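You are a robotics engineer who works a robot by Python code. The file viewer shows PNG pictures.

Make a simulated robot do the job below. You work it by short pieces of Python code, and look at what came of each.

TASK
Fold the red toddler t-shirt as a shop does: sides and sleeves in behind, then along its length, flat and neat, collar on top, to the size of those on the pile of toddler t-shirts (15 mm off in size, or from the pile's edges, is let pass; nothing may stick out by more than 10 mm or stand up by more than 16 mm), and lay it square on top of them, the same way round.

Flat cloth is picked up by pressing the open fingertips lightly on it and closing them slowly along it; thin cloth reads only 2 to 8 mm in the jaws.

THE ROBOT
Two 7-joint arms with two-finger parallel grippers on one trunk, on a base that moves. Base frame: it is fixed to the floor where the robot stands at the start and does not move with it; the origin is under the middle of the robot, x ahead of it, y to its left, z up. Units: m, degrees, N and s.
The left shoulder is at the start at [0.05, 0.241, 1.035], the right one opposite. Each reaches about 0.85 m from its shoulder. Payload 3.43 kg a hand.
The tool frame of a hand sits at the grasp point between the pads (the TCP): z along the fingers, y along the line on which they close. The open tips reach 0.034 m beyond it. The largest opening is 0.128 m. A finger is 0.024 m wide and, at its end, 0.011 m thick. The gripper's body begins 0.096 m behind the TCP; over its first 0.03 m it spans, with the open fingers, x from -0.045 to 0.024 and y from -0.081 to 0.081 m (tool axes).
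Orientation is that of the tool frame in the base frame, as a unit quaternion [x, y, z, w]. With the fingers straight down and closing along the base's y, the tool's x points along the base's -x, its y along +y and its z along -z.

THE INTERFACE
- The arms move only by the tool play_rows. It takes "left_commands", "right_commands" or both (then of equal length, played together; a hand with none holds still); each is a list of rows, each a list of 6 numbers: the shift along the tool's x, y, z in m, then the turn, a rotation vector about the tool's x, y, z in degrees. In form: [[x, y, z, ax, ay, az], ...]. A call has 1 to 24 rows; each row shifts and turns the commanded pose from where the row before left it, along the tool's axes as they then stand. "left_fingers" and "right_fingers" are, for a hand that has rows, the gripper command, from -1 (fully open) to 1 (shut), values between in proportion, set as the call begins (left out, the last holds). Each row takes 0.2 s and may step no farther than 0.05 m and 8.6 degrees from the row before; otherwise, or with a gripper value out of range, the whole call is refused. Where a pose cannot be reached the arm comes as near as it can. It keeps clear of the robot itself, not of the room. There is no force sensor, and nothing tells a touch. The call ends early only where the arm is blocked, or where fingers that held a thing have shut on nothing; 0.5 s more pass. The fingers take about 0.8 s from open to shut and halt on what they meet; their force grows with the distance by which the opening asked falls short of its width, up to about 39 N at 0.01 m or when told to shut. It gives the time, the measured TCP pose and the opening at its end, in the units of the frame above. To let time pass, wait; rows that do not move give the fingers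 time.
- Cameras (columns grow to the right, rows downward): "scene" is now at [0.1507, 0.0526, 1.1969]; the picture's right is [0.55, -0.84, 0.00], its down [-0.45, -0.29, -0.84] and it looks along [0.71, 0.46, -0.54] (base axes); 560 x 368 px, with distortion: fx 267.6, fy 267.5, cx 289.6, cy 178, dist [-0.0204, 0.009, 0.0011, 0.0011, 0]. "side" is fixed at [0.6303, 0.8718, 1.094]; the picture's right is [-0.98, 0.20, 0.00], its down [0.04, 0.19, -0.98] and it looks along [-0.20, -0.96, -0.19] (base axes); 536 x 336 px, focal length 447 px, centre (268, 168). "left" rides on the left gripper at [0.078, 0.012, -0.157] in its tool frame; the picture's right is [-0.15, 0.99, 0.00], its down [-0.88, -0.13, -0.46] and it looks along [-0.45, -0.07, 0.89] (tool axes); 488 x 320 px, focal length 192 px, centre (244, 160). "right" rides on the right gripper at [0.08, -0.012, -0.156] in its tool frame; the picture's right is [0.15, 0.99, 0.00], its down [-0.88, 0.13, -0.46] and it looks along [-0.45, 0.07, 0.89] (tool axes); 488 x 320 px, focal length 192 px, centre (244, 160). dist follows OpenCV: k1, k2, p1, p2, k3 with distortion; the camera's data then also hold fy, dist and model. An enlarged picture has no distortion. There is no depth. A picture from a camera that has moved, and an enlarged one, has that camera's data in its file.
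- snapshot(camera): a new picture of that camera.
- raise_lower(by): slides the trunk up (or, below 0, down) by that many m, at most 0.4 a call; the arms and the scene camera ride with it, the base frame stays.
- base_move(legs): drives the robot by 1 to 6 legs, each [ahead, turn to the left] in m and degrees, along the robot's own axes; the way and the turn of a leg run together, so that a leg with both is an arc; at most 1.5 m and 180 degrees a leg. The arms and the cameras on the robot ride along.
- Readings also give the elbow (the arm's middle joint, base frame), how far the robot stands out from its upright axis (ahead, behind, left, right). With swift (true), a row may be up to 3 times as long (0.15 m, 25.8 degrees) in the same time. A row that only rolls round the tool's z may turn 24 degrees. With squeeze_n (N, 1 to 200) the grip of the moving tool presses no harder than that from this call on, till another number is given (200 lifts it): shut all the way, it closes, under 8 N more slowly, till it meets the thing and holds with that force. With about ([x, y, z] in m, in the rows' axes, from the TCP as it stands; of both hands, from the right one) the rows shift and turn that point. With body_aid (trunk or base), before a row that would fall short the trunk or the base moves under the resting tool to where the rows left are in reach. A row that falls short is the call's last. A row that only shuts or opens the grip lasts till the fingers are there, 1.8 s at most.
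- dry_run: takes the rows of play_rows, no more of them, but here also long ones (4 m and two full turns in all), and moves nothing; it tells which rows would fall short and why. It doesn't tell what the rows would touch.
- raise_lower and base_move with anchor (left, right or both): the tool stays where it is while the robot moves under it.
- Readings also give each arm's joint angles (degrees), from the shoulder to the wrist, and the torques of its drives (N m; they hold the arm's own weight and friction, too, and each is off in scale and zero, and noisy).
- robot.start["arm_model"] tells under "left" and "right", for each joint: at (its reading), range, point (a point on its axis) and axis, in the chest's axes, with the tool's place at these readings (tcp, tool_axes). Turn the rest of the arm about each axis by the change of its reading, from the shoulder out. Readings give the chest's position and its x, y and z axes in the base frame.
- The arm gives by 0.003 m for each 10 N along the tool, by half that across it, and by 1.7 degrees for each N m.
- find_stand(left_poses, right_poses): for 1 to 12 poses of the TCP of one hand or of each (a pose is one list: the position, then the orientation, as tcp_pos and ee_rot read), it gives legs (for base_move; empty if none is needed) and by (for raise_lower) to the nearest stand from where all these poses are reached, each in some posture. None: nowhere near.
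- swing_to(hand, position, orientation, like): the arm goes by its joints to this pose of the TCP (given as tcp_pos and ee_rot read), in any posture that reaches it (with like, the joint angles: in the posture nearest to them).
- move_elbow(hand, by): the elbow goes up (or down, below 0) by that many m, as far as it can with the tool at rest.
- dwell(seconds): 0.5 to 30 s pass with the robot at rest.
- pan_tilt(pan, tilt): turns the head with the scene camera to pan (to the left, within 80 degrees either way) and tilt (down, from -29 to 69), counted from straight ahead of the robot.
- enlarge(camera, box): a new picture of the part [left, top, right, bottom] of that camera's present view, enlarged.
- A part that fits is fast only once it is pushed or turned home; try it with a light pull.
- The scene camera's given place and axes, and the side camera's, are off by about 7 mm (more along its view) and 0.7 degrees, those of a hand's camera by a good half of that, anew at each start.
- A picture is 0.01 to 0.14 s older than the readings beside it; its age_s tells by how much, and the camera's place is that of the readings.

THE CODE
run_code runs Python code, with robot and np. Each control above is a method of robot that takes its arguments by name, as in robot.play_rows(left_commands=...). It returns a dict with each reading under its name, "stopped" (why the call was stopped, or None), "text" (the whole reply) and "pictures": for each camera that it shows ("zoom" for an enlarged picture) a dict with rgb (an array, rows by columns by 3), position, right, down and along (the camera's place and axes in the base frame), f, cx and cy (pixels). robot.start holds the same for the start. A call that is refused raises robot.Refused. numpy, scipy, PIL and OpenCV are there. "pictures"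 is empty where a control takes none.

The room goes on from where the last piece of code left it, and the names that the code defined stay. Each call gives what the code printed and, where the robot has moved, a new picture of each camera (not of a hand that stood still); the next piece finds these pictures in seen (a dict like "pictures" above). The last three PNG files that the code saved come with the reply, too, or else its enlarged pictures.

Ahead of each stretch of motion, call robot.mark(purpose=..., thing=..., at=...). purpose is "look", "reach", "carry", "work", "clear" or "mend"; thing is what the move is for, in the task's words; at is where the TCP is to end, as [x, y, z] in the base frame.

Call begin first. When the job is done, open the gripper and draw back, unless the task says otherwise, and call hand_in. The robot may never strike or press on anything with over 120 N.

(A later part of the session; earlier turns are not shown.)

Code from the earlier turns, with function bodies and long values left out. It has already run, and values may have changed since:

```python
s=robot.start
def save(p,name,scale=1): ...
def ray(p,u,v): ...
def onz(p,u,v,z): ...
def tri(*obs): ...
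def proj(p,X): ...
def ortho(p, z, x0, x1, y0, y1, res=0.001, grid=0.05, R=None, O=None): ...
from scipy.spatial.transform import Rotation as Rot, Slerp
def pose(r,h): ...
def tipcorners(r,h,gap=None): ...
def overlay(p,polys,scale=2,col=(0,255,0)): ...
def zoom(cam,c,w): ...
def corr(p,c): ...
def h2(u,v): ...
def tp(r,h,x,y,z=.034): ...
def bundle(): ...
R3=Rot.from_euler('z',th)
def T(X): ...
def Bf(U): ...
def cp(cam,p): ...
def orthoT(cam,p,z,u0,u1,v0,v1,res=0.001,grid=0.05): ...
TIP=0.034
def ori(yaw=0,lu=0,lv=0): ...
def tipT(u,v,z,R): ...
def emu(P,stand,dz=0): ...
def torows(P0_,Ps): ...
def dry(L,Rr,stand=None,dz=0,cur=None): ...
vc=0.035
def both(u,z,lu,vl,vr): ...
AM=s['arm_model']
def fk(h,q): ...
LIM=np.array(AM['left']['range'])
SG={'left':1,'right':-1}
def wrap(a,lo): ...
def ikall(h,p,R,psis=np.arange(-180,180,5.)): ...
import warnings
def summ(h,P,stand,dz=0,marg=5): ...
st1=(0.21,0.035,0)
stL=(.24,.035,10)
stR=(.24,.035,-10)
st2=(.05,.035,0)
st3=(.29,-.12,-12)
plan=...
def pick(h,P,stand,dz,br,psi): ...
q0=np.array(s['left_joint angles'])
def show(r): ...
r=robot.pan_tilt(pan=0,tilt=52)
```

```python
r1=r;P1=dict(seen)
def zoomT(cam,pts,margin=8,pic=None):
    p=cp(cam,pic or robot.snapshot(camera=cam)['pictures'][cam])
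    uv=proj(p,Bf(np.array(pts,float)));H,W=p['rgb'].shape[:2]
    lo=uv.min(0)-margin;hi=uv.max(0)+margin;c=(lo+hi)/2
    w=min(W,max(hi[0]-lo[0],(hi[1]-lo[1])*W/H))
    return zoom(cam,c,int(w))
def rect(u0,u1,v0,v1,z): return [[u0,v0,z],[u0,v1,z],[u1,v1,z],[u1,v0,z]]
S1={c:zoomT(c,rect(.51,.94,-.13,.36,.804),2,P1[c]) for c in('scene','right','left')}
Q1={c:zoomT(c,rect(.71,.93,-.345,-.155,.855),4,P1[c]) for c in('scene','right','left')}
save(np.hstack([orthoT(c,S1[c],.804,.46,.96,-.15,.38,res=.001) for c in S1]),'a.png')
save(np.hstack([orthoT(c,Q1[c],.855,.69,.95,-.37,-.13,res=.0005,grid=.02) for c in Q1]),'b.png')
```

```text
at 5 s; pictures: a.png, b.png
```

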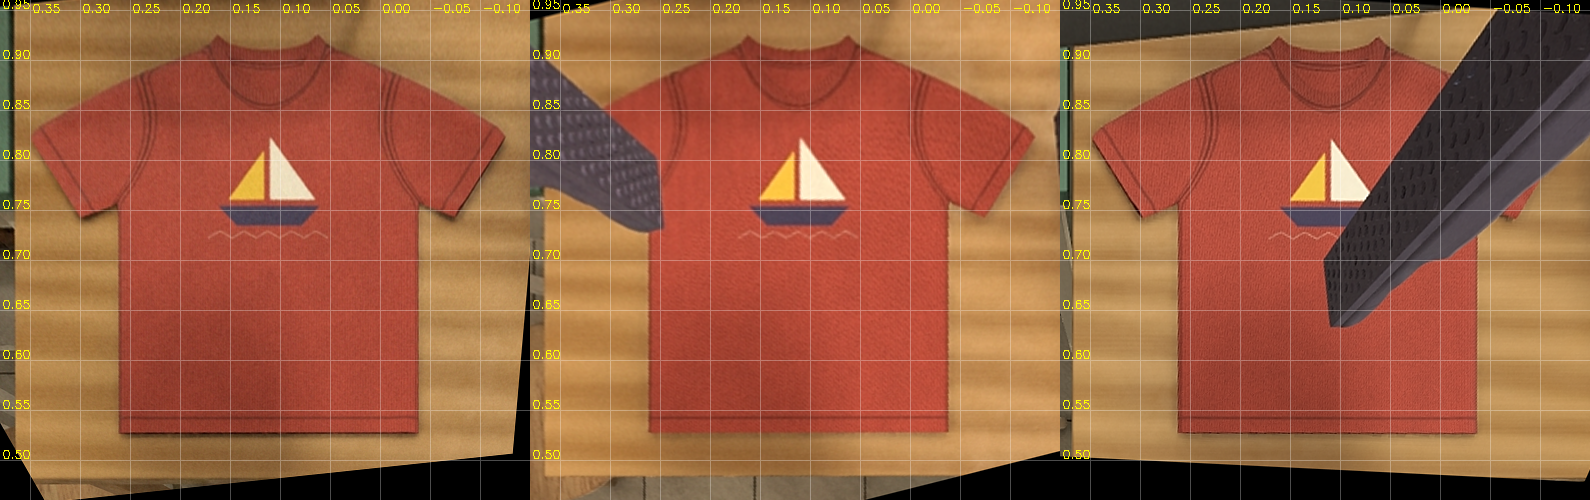

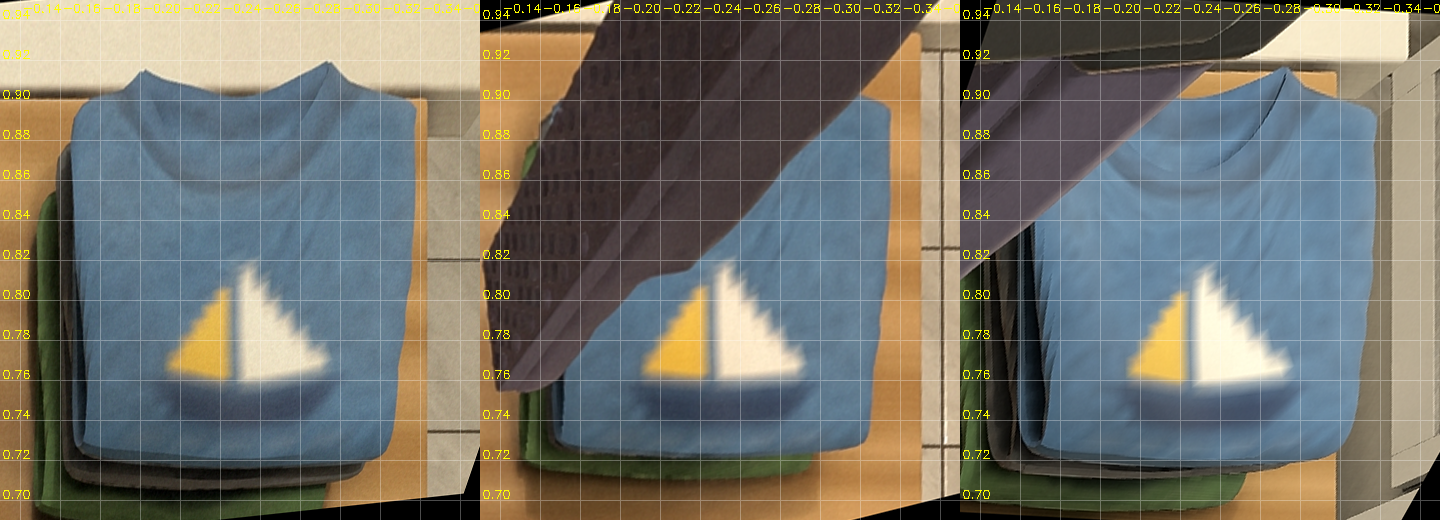

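```python
from scipy.interpolate import CubicSpline, PchipInterpolator
def stand(r):
    c=T(r['chest position']);ax=T(r['chest axes'][0]);return (c[0],c[1],np.degrees(np.arctan2(ax[1],ax[0]))),c[2]-1.0348
def gcmd(gap): return float(np.clip(1-gap/0.064,-1,1))
def mark(purpose,thing,u,v,z): robot.mark(purpose=purpose,thing=thing,at=[round(float(x),4) for x in Bf([u,v,z+TIP])])
st,dz=stand(r1)
PL=tipT(.541,.248,.92,ori(-90))
like=pick('left',PL,st,dz,(0,0),70)['q'];print(like)
mark('reach','left hem corner of the red t-shirt',.541,.248,.92)
try:
    r=robot.swing_to(hand='left',position=[float(x) for x in PL[0]],orientation=[float(x) for x in PL[1].as_quat()],like=[float(x) for x in like]);show(r)
except robot.Refused as e: print('refused',e)
```

```text
[ 127.9648   53.6295 -124.6328  125.1119  106.4772  -75.9399  -32.9496]
stopped None t 11.6
left tip [0.5411 0.2479 0.9198] dir [ 0.005 -0.004 -1.   ] gap 0.1281 q [123.9, 55.5, -119.7, 125.4, 104.6, -78.5, -32.1]
right tip [0.6417 0.0111 1.2008] dir [ 0.     0.002 -1.   ] gap 0.1281 q [140.9, 1.9, -111.9, 56.7, 142.1, -104.3, 51.6]
chest [ 0.2021 -0.0167  1.145 ] heading 5.7
at 12 s; pictures: scene, left, side
```

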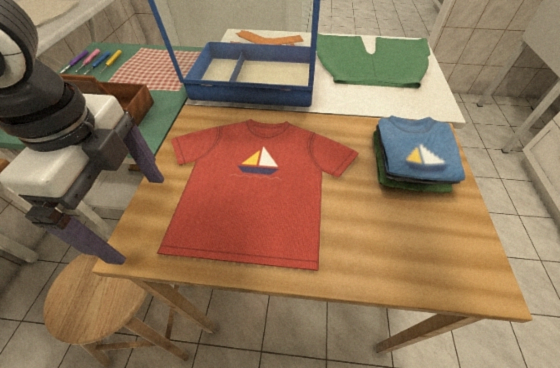

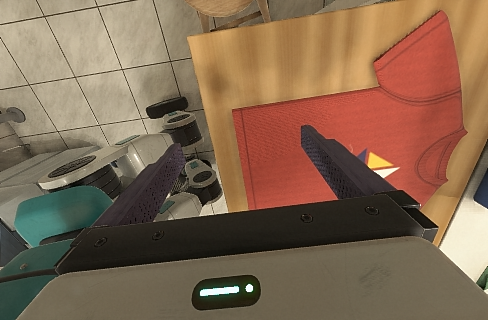

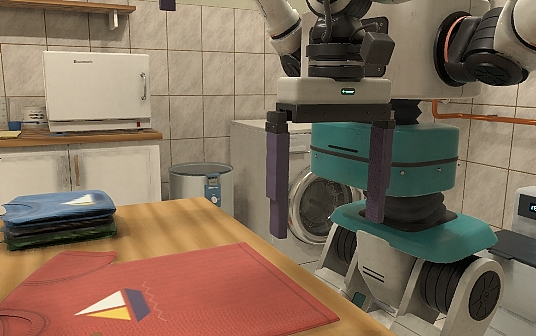

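```python
HS=('left','right')
CMD={h:pose(r,h) for h in HS};LAST=r
def resync(r=None):
    r=r or LAST
    for h in HS: CMD[h]=pose(r,h)
def tipof(P): return T(P[0]+P[1].apply([0,0,TIP])),R3.inv()*P[1]
def W(u,v,z,yaw=0,lu=0,lv=0,R=None): return (np.array([u,v,z],float),R if R is not None else ori(yaw,lu,lv))
def path(h,wps,n,ease=True,ts=None,start=None):
    "smooth fingertip path through table-frame waypoints, n rows"
    pts=[tipof(start or CMD[h])]+list(wps)
    X=np.array([p for p,_ in pts]);Rs=Rot.concatenate([R for _,R in pts])
    if ts is None:
        d=np.linalg.norm(np.diff(X,axis=0),axis=1)+0.15*(Rs[:-1].inv()*Rs[1:]).magnitude()+1e-6
        ts=np.r_[0,np.cumsum(d)]/d.sum()
    f=PchipInterpolator(ts,X);sl=Slerp(ts,Rs)
    t=np.arange(1,n+1)/n
    if ease: t=t-0.6*np.sin(2*np.pi*t)/(2*np.pi)
    t=np.clip(t,0,1)
    return [tipT(*f(x),sl(x)) for x in t]
def play(L=None,Rr=None,lg=None,rg=None,dry_=False,quiet=False,**kw):
    global LAST
    k=dict(kw)
    for h,Ps,gp in(('left',L,lg),('right',Rr,rg)):
        if Ps:
            rows=torows(CMD[h],Ps);k[h+'_commands']=rows
            a=np.array(rows)
            if dry_: print(h,'max step',np.linalg.norm(a[:,:3],axis=1).max().round(4),np.linalg.norm(a[:,3:],axis=1).max().round(1))
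            if gp is not None and not dry_: k[h+'_fingers']=gcmd(gp)
    if dry_:
        print(robot.dry_run(**{a:b for a,b in k.items() if a.endswith('commands')})['text']);return
    r=robot.play_rows(**k);LAST=r
    for h,Ps in(('left',L),('right',Rr)):
        if Ps: CMD[h]=Ps[-1]
    if r['stopped'] or 'short' in r['text']: print(r['text'])
    if not quiet:
        show(r)
        for h in HS: print(h,'err mm',(1000*(tipof(pose(r,h))[0]-tipof(CMD[h])[0])).round(1),'tq',r[h+'_joint torques'])
    return r
def hold(h,n=1): return [CMD[h]]*n
vc=0.032;hw=0.136
seq=[both(.541,.82,0,.248,-.024),both(.541,.80,0,.248,-.024),both(.53,1.0,0,.21,-.062),both(.46,1.20,0,vc+hw,vc-hw),both(.455,1.13,0,vc+hw,vc-hw),both(.65,.98,0,vc+hw,vc-hw),both(.835,.81,0,vc+hw,vc-hw)]
play([a for a,b in seq],[b for a,b in seq],dry_=True)
L=path('left',[W(.541,.248,.815,-90)],16);Rr=path('right',[W(.56,-.02,.95,80),W(.541,-.024,.815,90)],16)
play(L,Rr,dry_=True)
```

```text
left max step 0.2512 0.4
right max step 0.3955 84.5
left hand would fall short: row 7 (row 7: the arm is stretched; short by 0.004 m and 0.0 degrees; the last pose is in reach with the trunk moved by -0.05 m; with body_aid the robot looks for a place from which the rows are in reach)
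left max step 0.0104 0.0
right max step 0.0404 10.0
every row is in reach
at 12 s; pictures: scene, side
```

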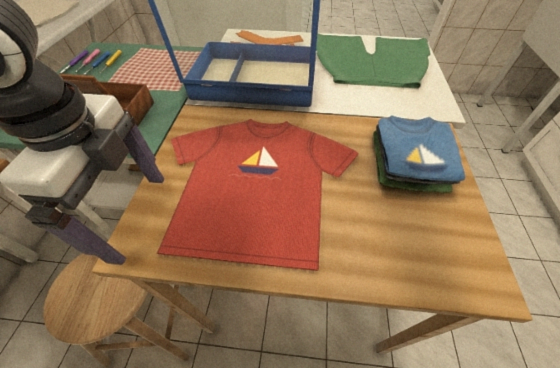

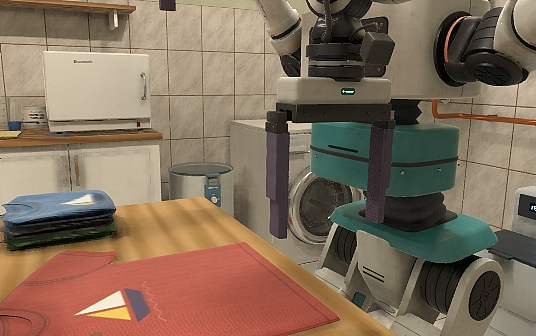

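```python
mark('reach','hem corners of the red t-shirt',.541,-.024,.812)
L=path('left',[W(.541,.248,.812,-90)],19);Rr=path('right',[W(.56,-.02,.95,75),W(.541,-.024,.812,90)],19)
r=play(L,Rr,lg=.038,rg=.038)
def tipzoom(h,w=120):
    p=cp(h,robot.snapshot(camera=h)['pictures'][h]);P=pose(LAST,h)
    return zoom(h,proj(p,P[0]+P[1].apply([0,0,TIP]))[0],w)
zl,zr=tipzoom('left'),tipzoom('right')
save(np.hstack([overlay(cp('left',zl),tipcorners(r,'left'),1),overlay(cp('right',zr),tipcorners(r,'right'),1)]),'a.png')
zs=zoomT('side',rect(.5,.6,-.05,.28,.82));save(overlay(cp('side',zs),tipcorners(r,'left')+tipcorners(r,'right'),2),'b.png')
```

```text
stopped None t 15.7
left tip [0.5413 0.2483 0.8126] dir [-0.001  0.002 -1.   ] gap 0.0378 q [108.1, 53.3, -124.2, 124.3, 88.1, -68.1, -27.5]
right tip [ 0.5406 -0.0243  0.8115] dir [ 0.002 -0.003 -1.   ] gap 0.0378 q [109.9, 13.4, -121.8, 116.6, 96.8, -58.1, 11.6]
chest [ 0.2021 -0.0167  1.1451] heading 5.7
left err mm [0.3 0.3 0.6] tq [8.55, -2.99, 6.1, -0.72, 0.0, -0.12, -0.1]
right err mm [-0.4 -0.3 -0.5] tq [11.84, 1.57, 3.98, -2.12, 0.13, 0.01, 0.0]
at 16 s; pictures: scene, right, left, side, a.png, b.png
```

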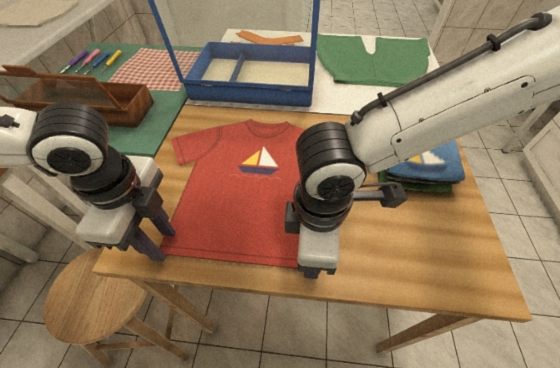

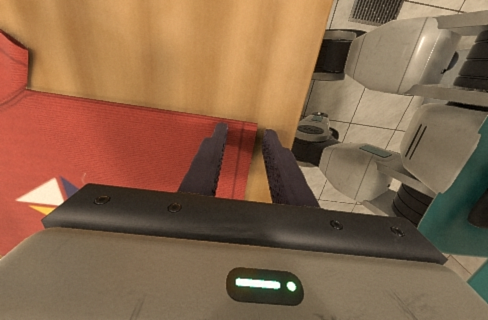

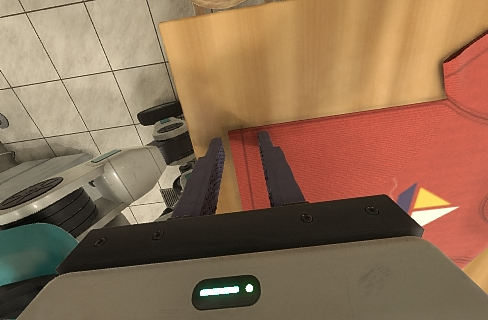

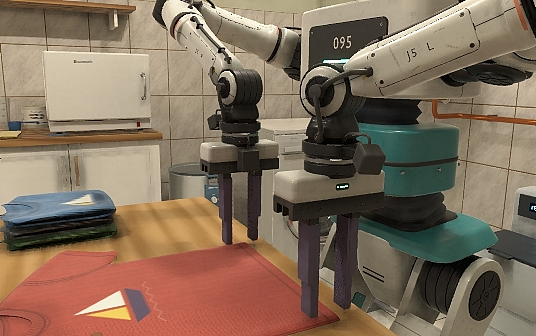

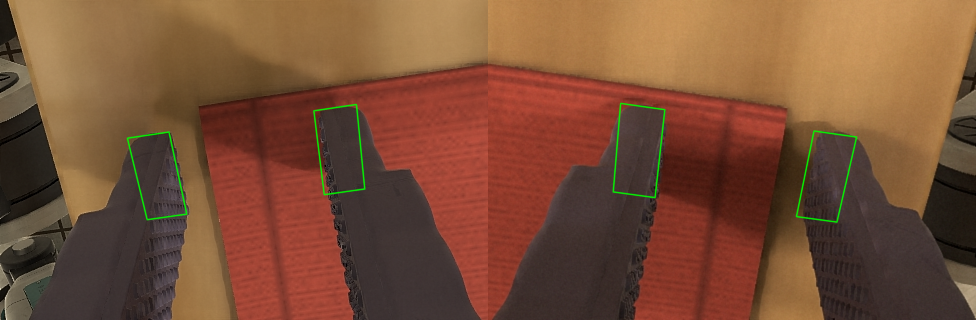

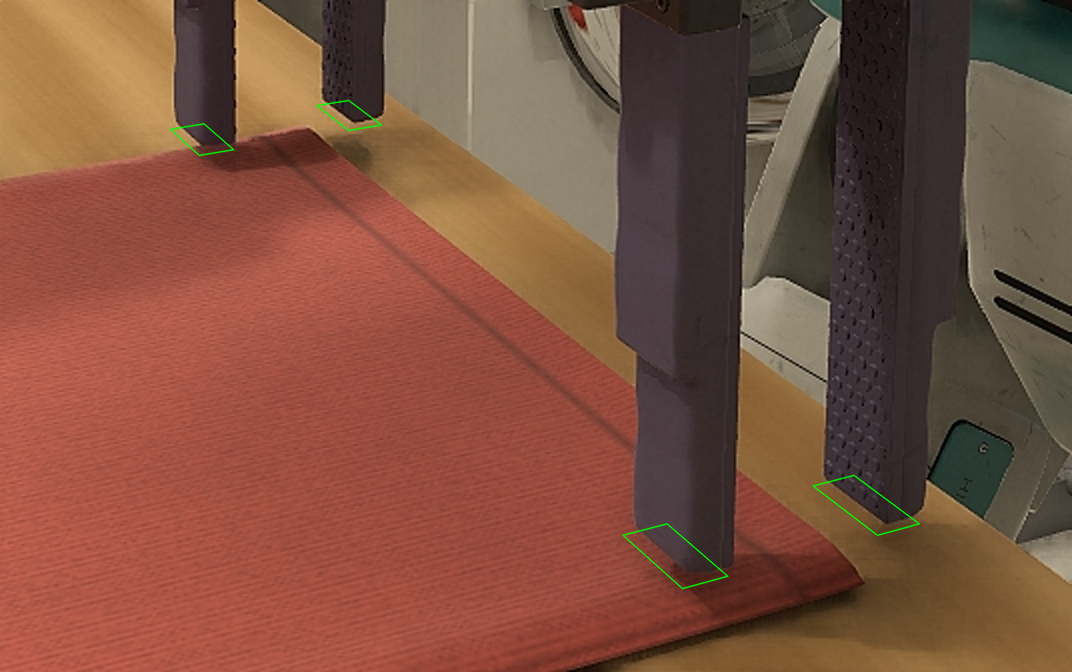

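```python
mark('reach','hem corners of the red t-shirt',.541,-.024,.799)
r=play(path('left',[W(.541,.248,.799,-90)],4),path('right',[W(.541,-.024,.799,90)],4))
def tips(w=120,side=None):
    zl,zr=tipzoom('left',w),tipzoom('right',w)
    save(np.hstack([zl['rgb'],zr['rgb']]),'a.png')
    if side is not None:
        zs=zoomT('side',side);save(zs,'b.png',2)
tips(side=rect(.5,.6,-.05,.28,.82))
```

```text
stopped None t 16.8
left tip [0.5414 0.2481 0.8016] dir [ 0.002  0.001 -1.   ] gap 0.0375 q [106.4, 53.0, -124.7, 123.8, 86.1, -66.8, -27.0]
right tip [ 0.5415 -0.0239  0.802 ] dir [ 0.008 -0.001 -1.   ] gap 0.0378 q [108.6, 12.9, -122.7, 116.1, 95.0, -57.3, 12.4]
chest [ 0.2014 -0.017   1.1454] heading 5.7
left err mm [0.4 0.1 2.6] tq [6.73, -1.86, 3.76, -0.65, -0.3, -0.15, -0.13]
right err mm [0.5 0.1 3. ] tq [10.18, 0.49, 2.68, -1.96, 0.1, 0.27, -0.02]
at 17 s; pictures: scene, right, left, side, a.png, b.png
```

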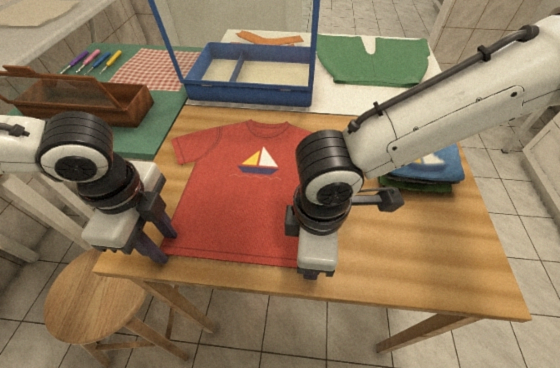

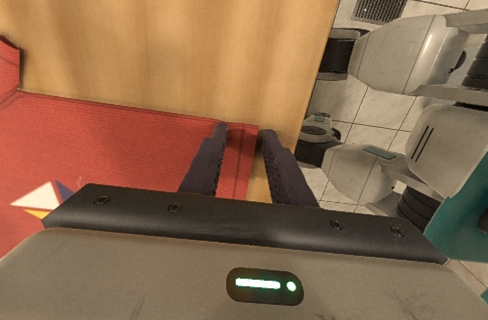

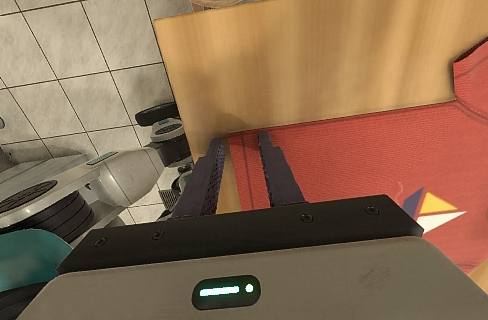

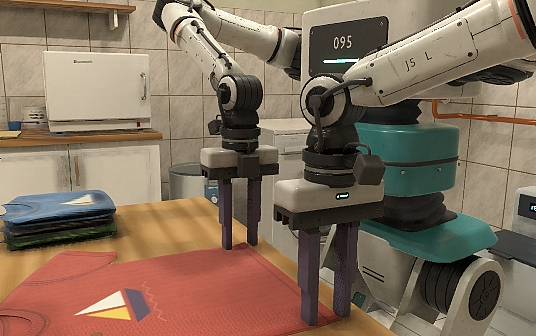

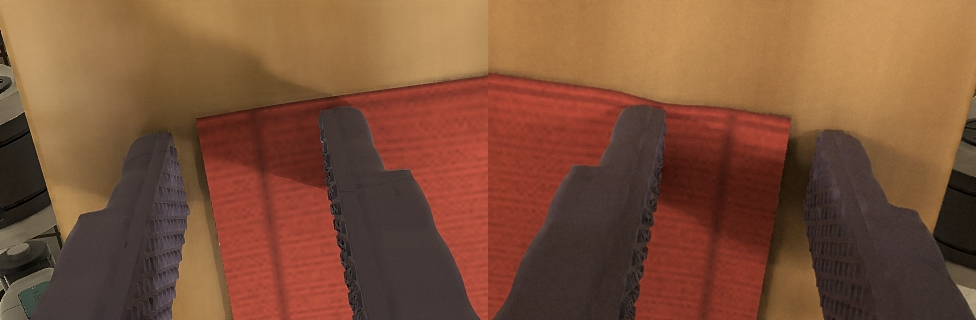

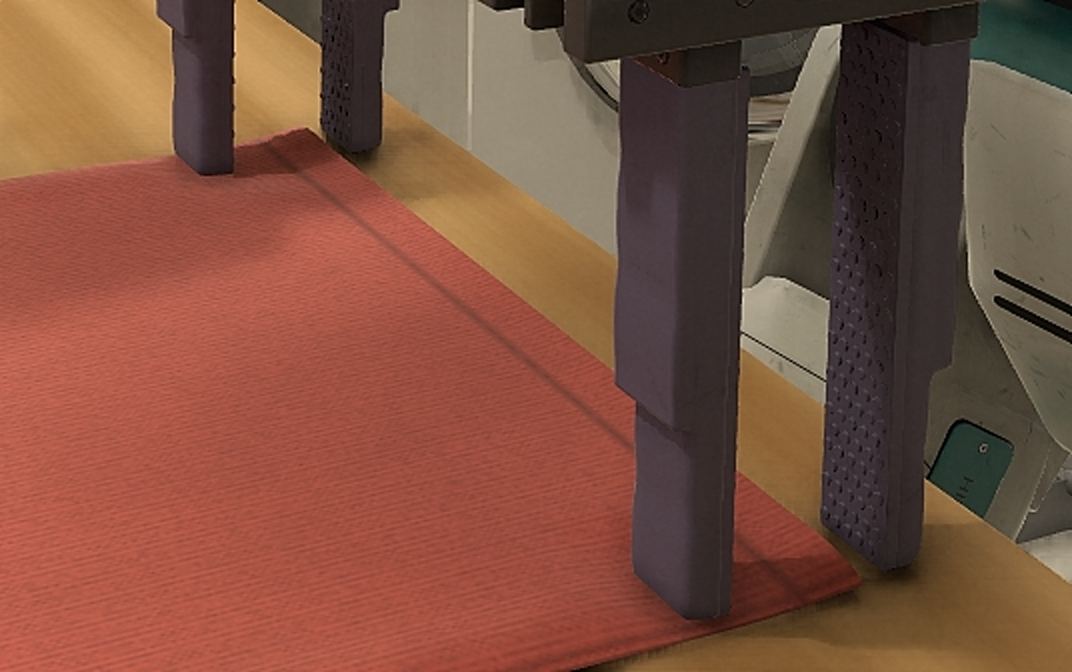

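```python
mark('work','pinch the hem corners of the red t-shirt',.541,-.024,.8)
r=play(path('left',[W(.541,.248,.8002,-90)],5),path('right',[W(.541,-.024,.8002,90)],5),lg=0,rg=0,squeeze_n=7)
tips(side=rect(.5,.6,-.05,.28,.82))
```

```text
stopped None t 21.6
left tip [0.541  0.2481 0.8021] dir [-0.006  0.001 -1.   ] gap 0.0036 q [106.3, 52.9, -124.4, 123.5, 86.8, -67.2, -27.5]
right tip [ 0.5417 -0.0236  0.8023] dir [ 0.002  0.004 -1.   ] gap 0.0036 q [109.1, 12.9, -123.1, 116.0, 95.9, -56.6, 11.6]
chest [ 0.2018 -0.0169  1.1453] heading 5.7
left err mm [-0.   0.1  1.9] tq [8.06, -2.19, 4.99, -0.67, 0.1, -0.38, -0.1]
right err mm [0.7 0.4 2.1] tq [10.78, 1.2, 2.35, -2.02, 0.11, -0.29, -0.02]
at 22 s; pictures: scene, right, left, side, a.png, b.png
```

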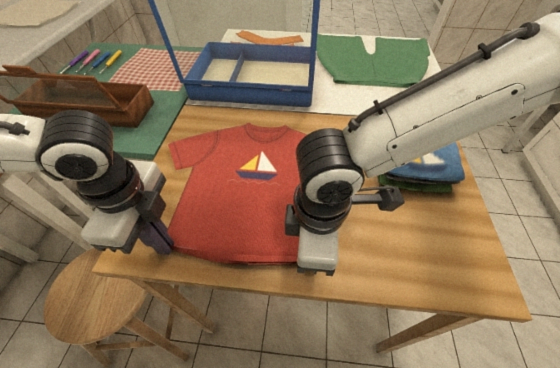

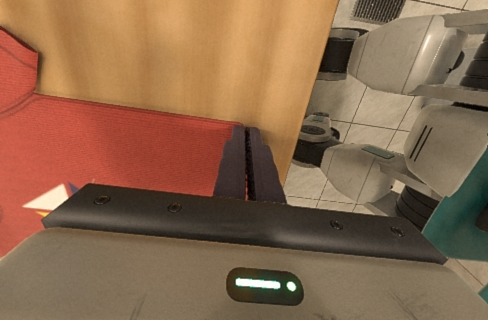

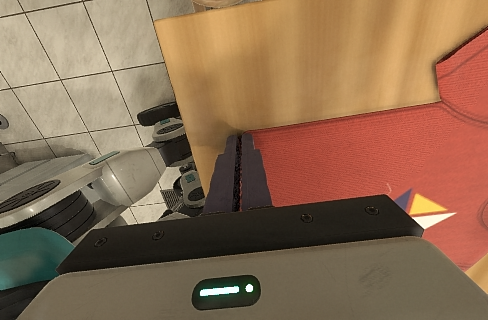

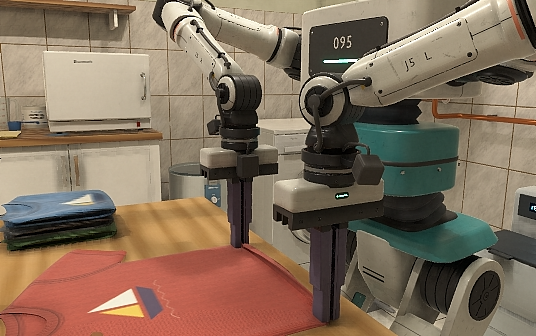

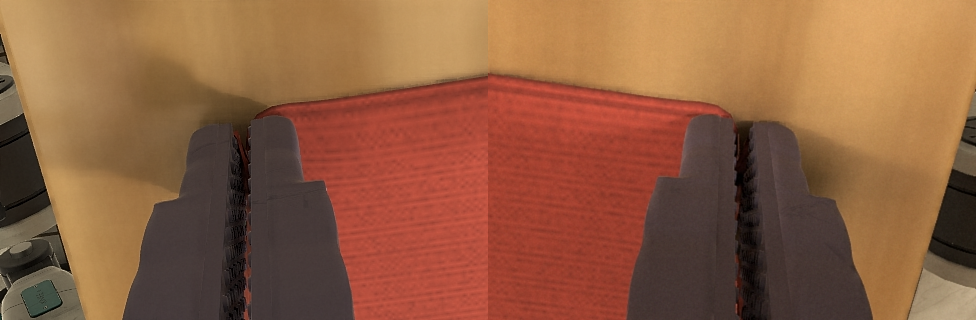

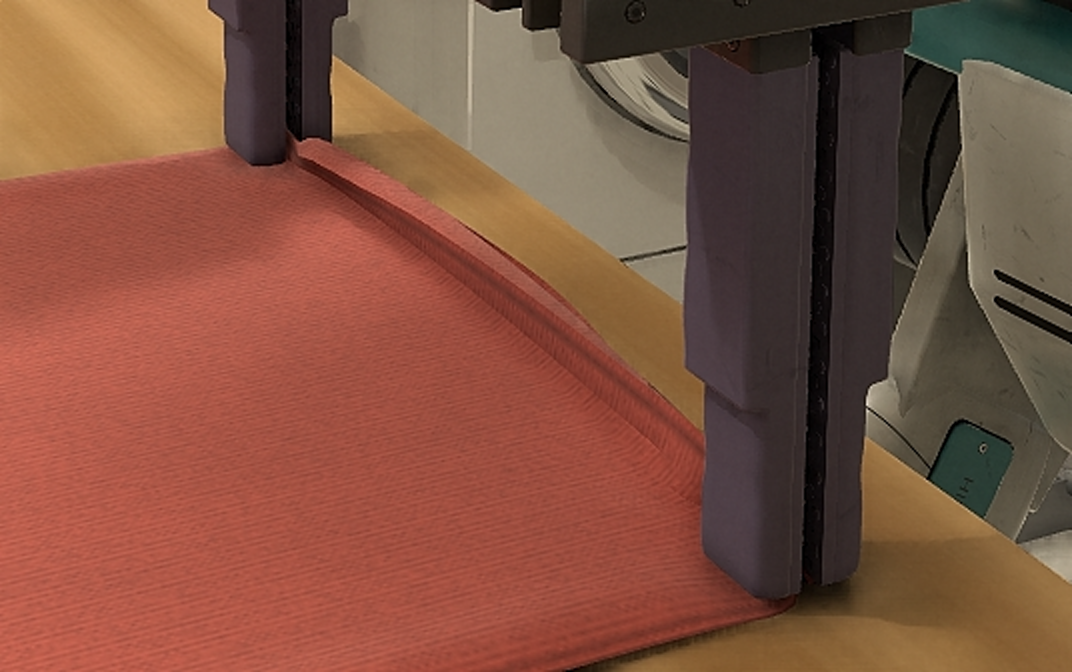

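```python
za=zoomT('side',rect(.52,.56,.23,.27,.81),2);zb=zoomT('side',rect(.52,.56,-.04,0,.81),2)
mark('work','turn the red t-shirt over',.54,-.035,.92)
r=play(path('left',[W(.541,.246,.83,-90),W(.545,.238,.92,-90)],7),path('right',[W(.541,-.026,.83,90),W(.545,-.034,.92,90)],7),lg=0,rg=0,squeeze_n=20)
zc=zoomT('side',rect(.5,.6,-.05,.28,.80)+rect(.5,.6,-.05,.28,.93))
save(np.hstack([za['rgb'],zb['rgb']]),'c.png');tips();save(zc,'b.png',2)
```

```text
stopped None t 23.6
left tip [0.5458 0.2379 0.9209] dir [-0.006  0.001 -1.   ] gap 0.003 q [120.0, 53.6, -115.5, 123.9, 104.5, -80.2, -30.8]
right tip [ 0.5449 -0.0341  0.9205] dir [ 0.003 -0.    -1.   ] gap 0.0033 q [121.1, 20.5, -112.2, 118.1, 112.2, -68.6, 3.3]
chest [ 0.2022 -0.0166  1.1459] heading 5.7
left err mm [ 0.8 -0.1  0.9] tq [8.4, -4.15, 6.46, -1.93, 0.19, -0.32, -0.17]
right err mm [-0.1 -0.1  0.5] tq [10.65, 1.05, 3.93, -4.03, 0.24, -0.11, -0.04]
at 24 s; pictures: scene, right, left, side, c.png, a.png, b.png
```

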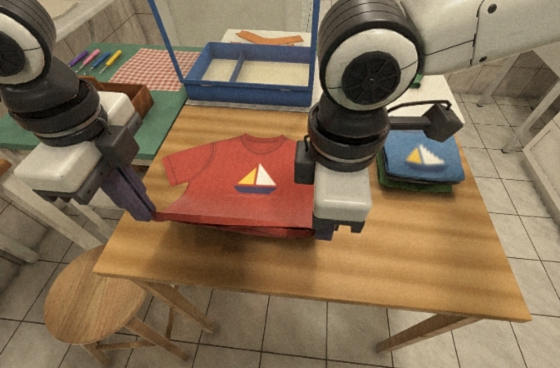

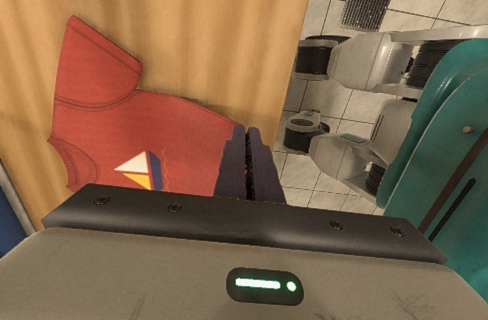

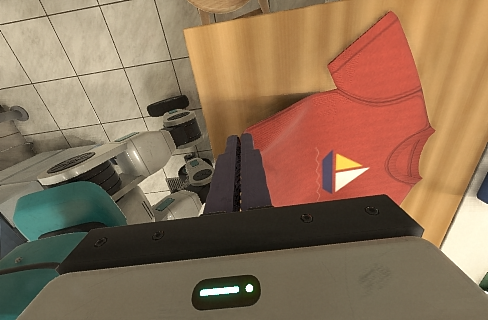

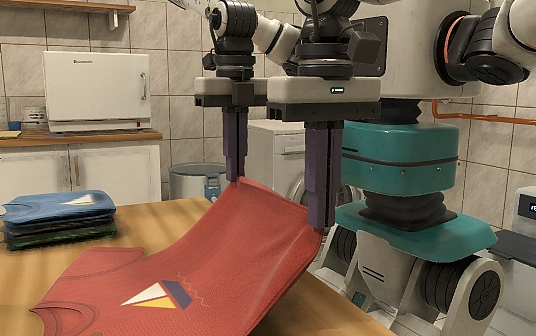

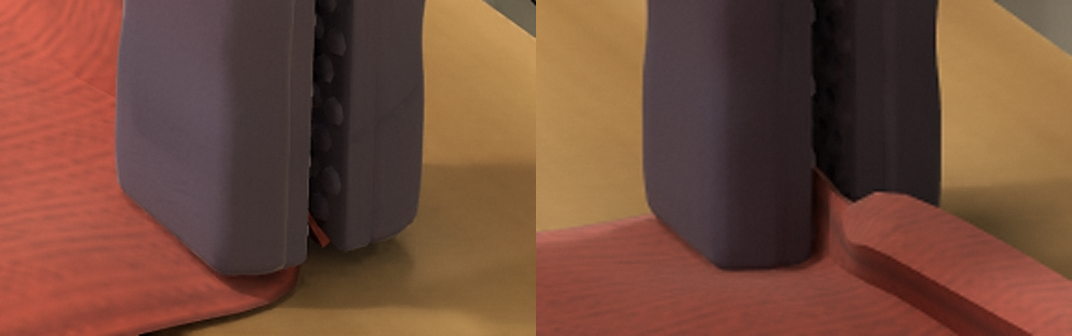

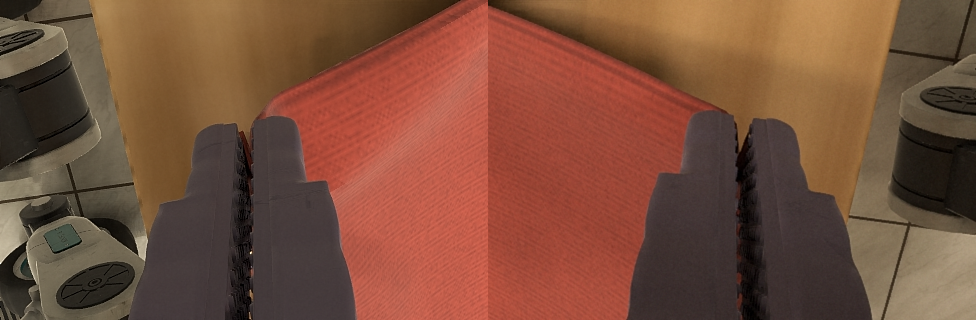

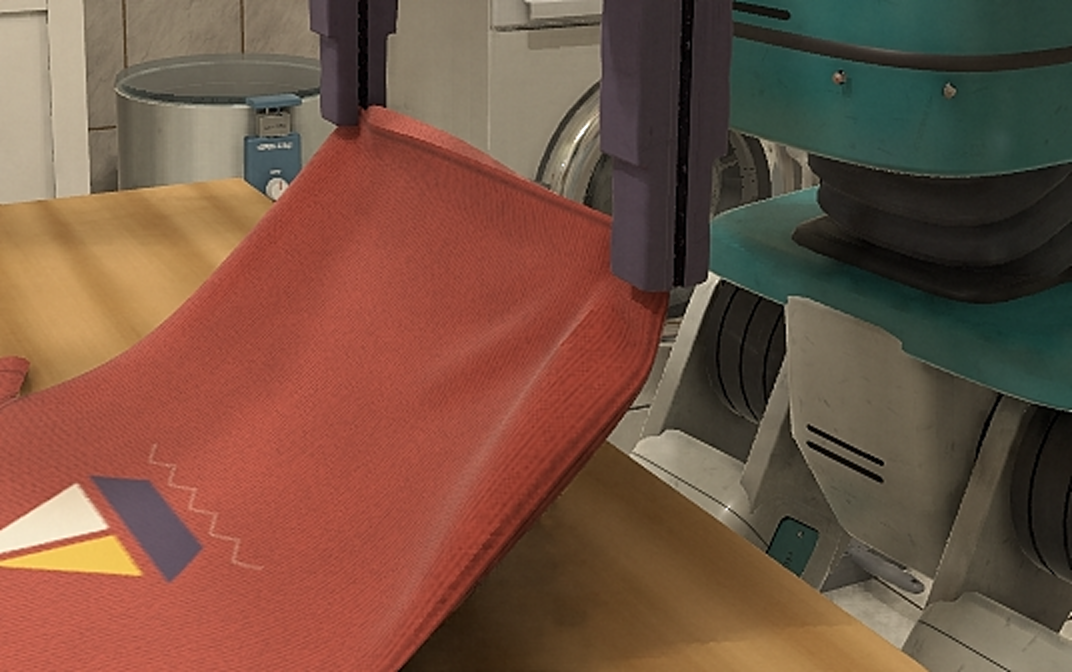

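```python
vc=0.032;hw=0.137
mark('work','turn the red t-shirt over',.465,vc-hw,1.205)
L=path('left',[W(.53,vc+.04+hw,1.06,-90),W(.465,vc+hw,1.205,-90)],18);Rr=path('right',[W(.53,vc+.04-hw,1.06,90),W(.465,vc-hw,1.205,90)],18)
play(L,Rr,dry_=True)
r=play(L,Rr)
zc=zoomT('side',rect(.4,.6,-.2,.28,.78)+rect(.4,.6,-.2,.28,1.2));save(zc,'b.png',2)
```

```text
left max step 0.0265 0.0
right max step 0.0265 0.0
every row is in reach
stopped None t 27.6
left tip [0.4662 0.1677 1.2056] dir [-0.006  0.001 -1.   ] gap 0.003 q [148.3, 38.4, -94.4, 102.6, 143.6, -109.3, -23.8]
right tip [ 0.4654 -0.1054  1.2052] dir [-0.003 -0.002 -1.   ] gap 0.0033 q [148.2, 32.5, -89.9, 103.7, 147.0, -106.2, -4.4]
chest [ 0.2022 -0.0168  1.1453] heading 5.7
left err mm [ 1.2 -1.3  0.6] tq [6.54, -3.0, 4.35, -4.03, 0.07, -0.27, -0.08]
right err mm [ 0.4 -0.4  0.2] tq [7.04, -0.8, 2.27, -6.34, 0.23, -0.18, -0.01]
at 28 s; pictures: scene, right, left, side, b.png
```

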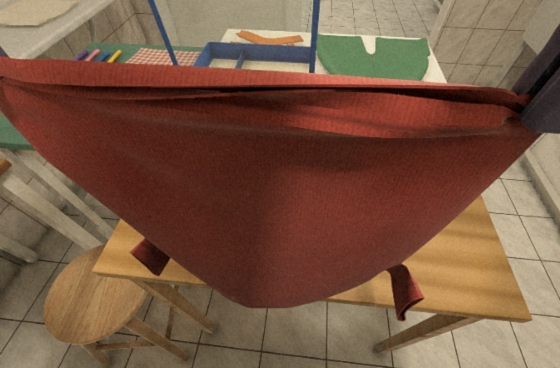

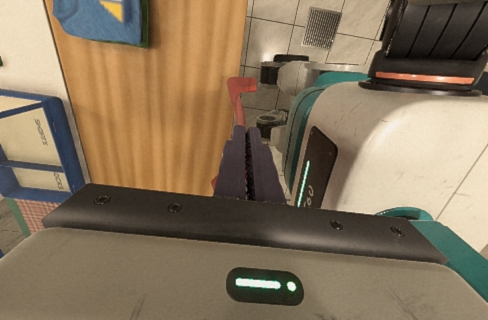

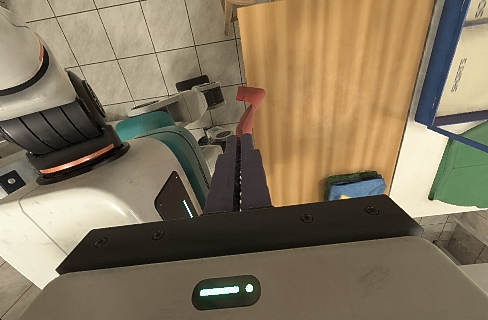

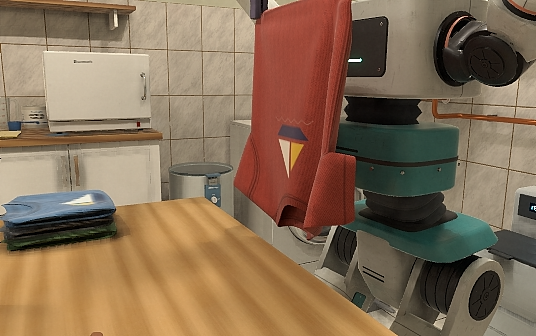

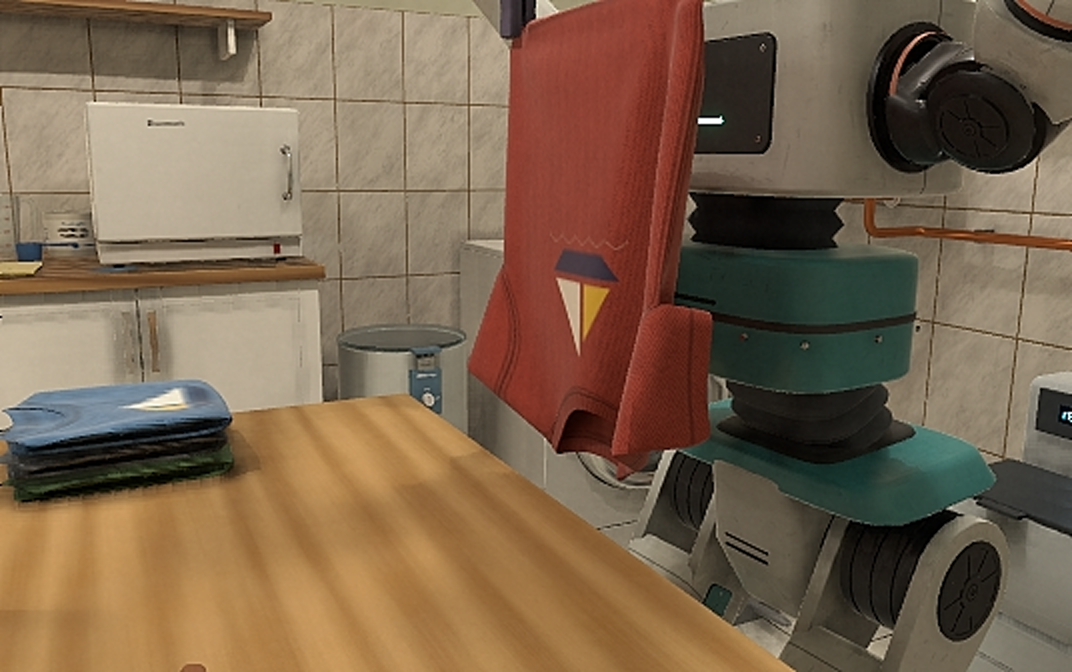

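```python
pts=rect(.40,.55,-.22,.28,.85)
zl=zoomT('left',rect(.40,.55,0,.28,.85));zr=zoomT('right',rect(.40,.55,-.22,.05,.85));zs=zoomT('side',rect(.42,.52,-.15,.22,.79)+rect(.42,.52,-.15,.22,.96))
save(np.hstack([zl['rgb'],zr['rgb']]),'a.png');save(zs,'b.png',2)
```

```text
at 30 s; pictures: a.png, b.png
```

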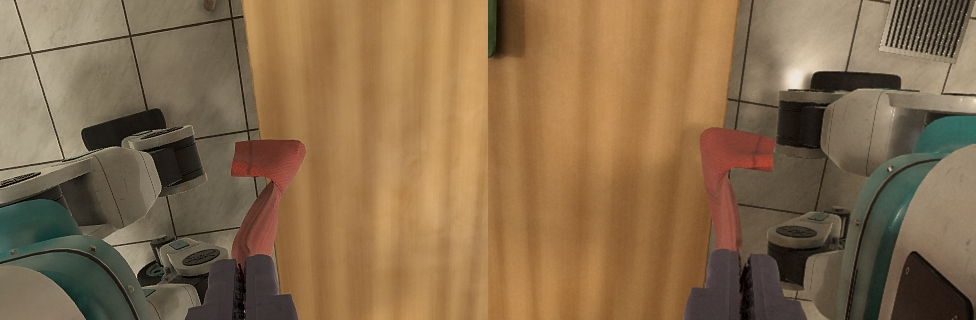

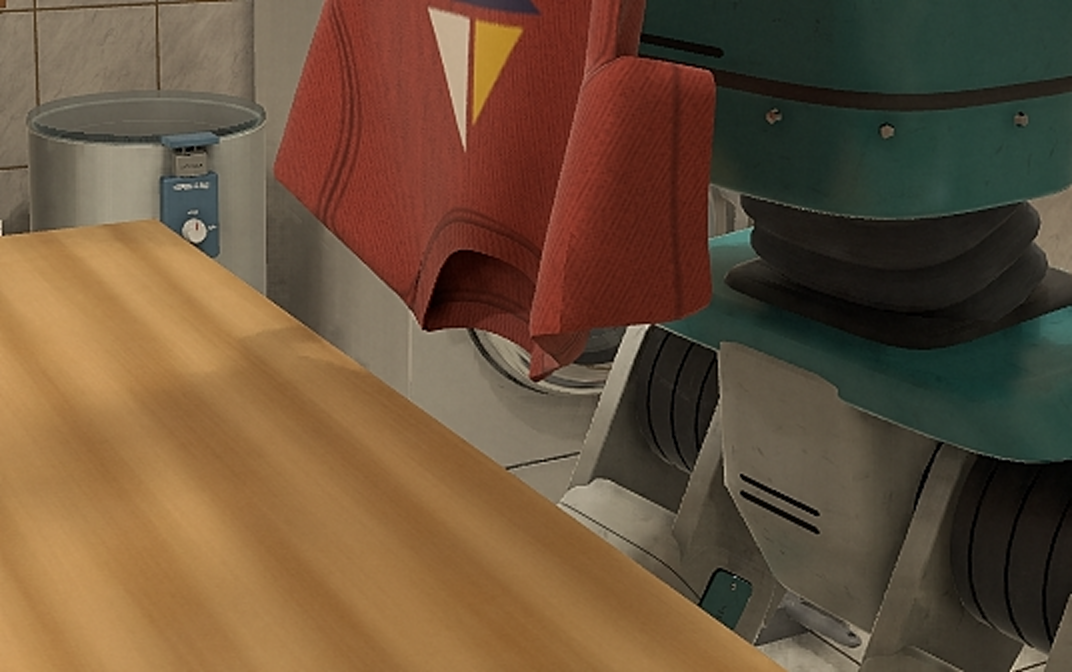

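```python
def onv(cam,p,uv,v):
    o,d=ray(cp(cam,p),*uv);o=T(o);d=T(d);return o+d*(v-o[1])/d[1]
print(onv('side',zs,h2(428,330),-.018),onv('side',zs,h2(535,380),.082))
wp=[(.468,1.15),(.53,1.115),(.63,1.05),(.715,.95)]
mark('work','turn the red t-shirt over',.715,vc-hw,.95)
L=path('left',[W(u,vc+hw,z,-90) for u,z in wp],20);Rr=path('right',[W(u,vc-hw,z,90) for u,z in wp],20)
r=play(L,Rr)
zs=zoomT('side',rect(.42,.75,-.2,.27,.79)+rect(.6,.75,-.15,.22,.96));save(zs,'b.png',2)
save(orthoT('scene',robot.snapshot(camera='scene')['pictures']['scene'],.804,.38,.96,-.3,.38),'a.png')
```

```text
[ 0.467  -0.018   0.8302] [0.4659 0.082  0.8372]
stopped None t 34.9
left tip [0.7153 0.1685 0.9491] dir [-0.003  0.    -1.   ] gap 0.003 q [112.2, 23.8, -111.4, 78.6, 112.6, -83.1, -46.3]
right tip [ 0.7153 -0.1054  0.9497] dir [ 0.001 -0.002 -1.   ] gap 0.0033 q [114.1, 27.7, -111.3, 87.3, 111.7, -82.1, -30.3]
chest [ 0.2021 -0.0168  1.145 ] heading 5.7
left err mm [ 0.3 -0.5 -0.9] tq [13.47, -0.5, 6.55, -2.46, -0.2, -0.11, -0.09]
right err mm [ 0.3 -0.4 -0.3] tq [14.08, 0.52, 4.82, -3.45, 0.11, -0.08, -0.01]
at 35 s; pictures: scene, right, left, side, b.png, a.png
```

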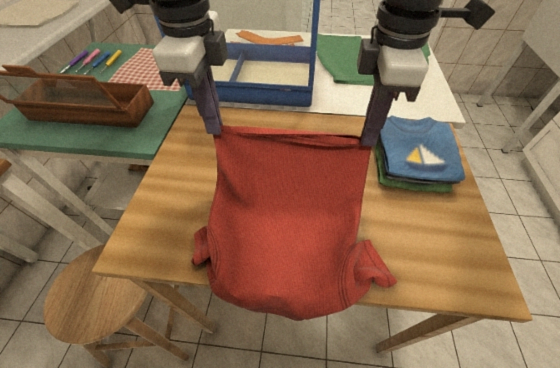

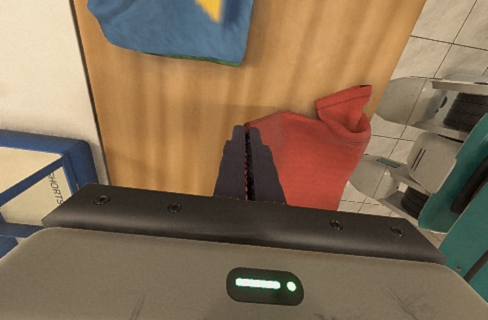

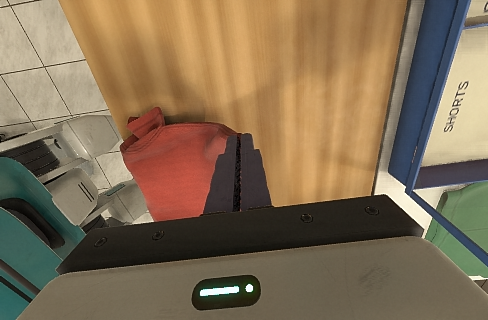

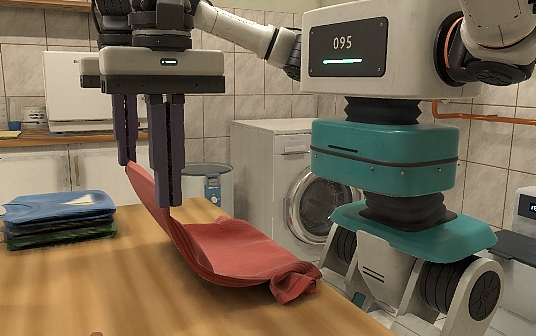

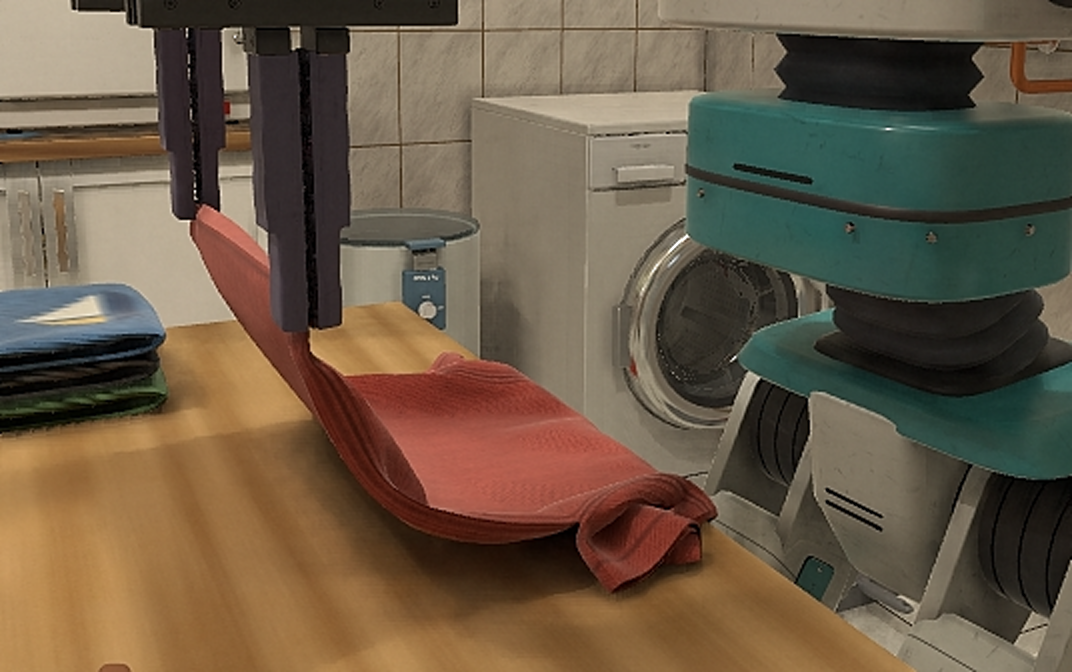

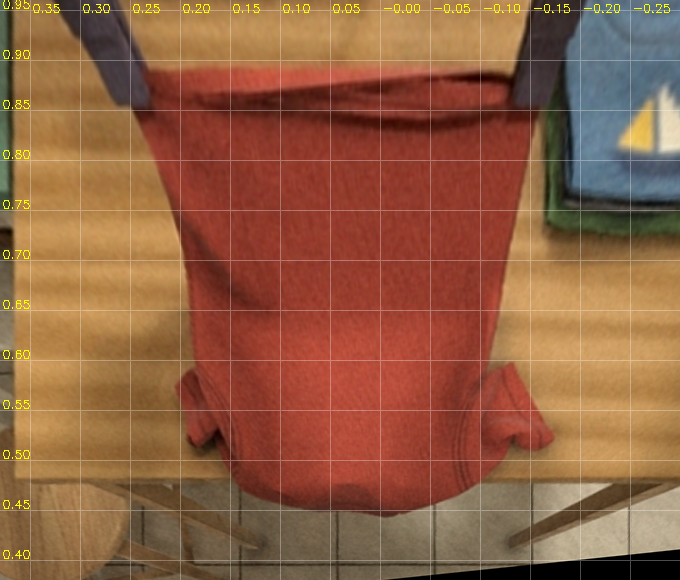

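```python
a1=zoomT('scene',rect(.46,.62,.1,.24,.81),2);a2=zoomT('scene',rect(.46,.62,-.19,-.05,.81),2)
b1=zoomT('left',rect(.46,.62,.1,.24,.81),2);b2=zoomT('right',rect(.46,.62,-.19,-.05,.81),2)
c1=zoomT('side',rect(.47,.6,.14,.22,.81),10)
save(np.hstack([a1['rgb'],a2['rgb']]),'a.png');save(np.hstack([b1['rgb'],b2['rgb']]),'b.png');save(c1,'c.png',2)
```

```text
at 35 s; pictures: a.png, b.png, c.png
```

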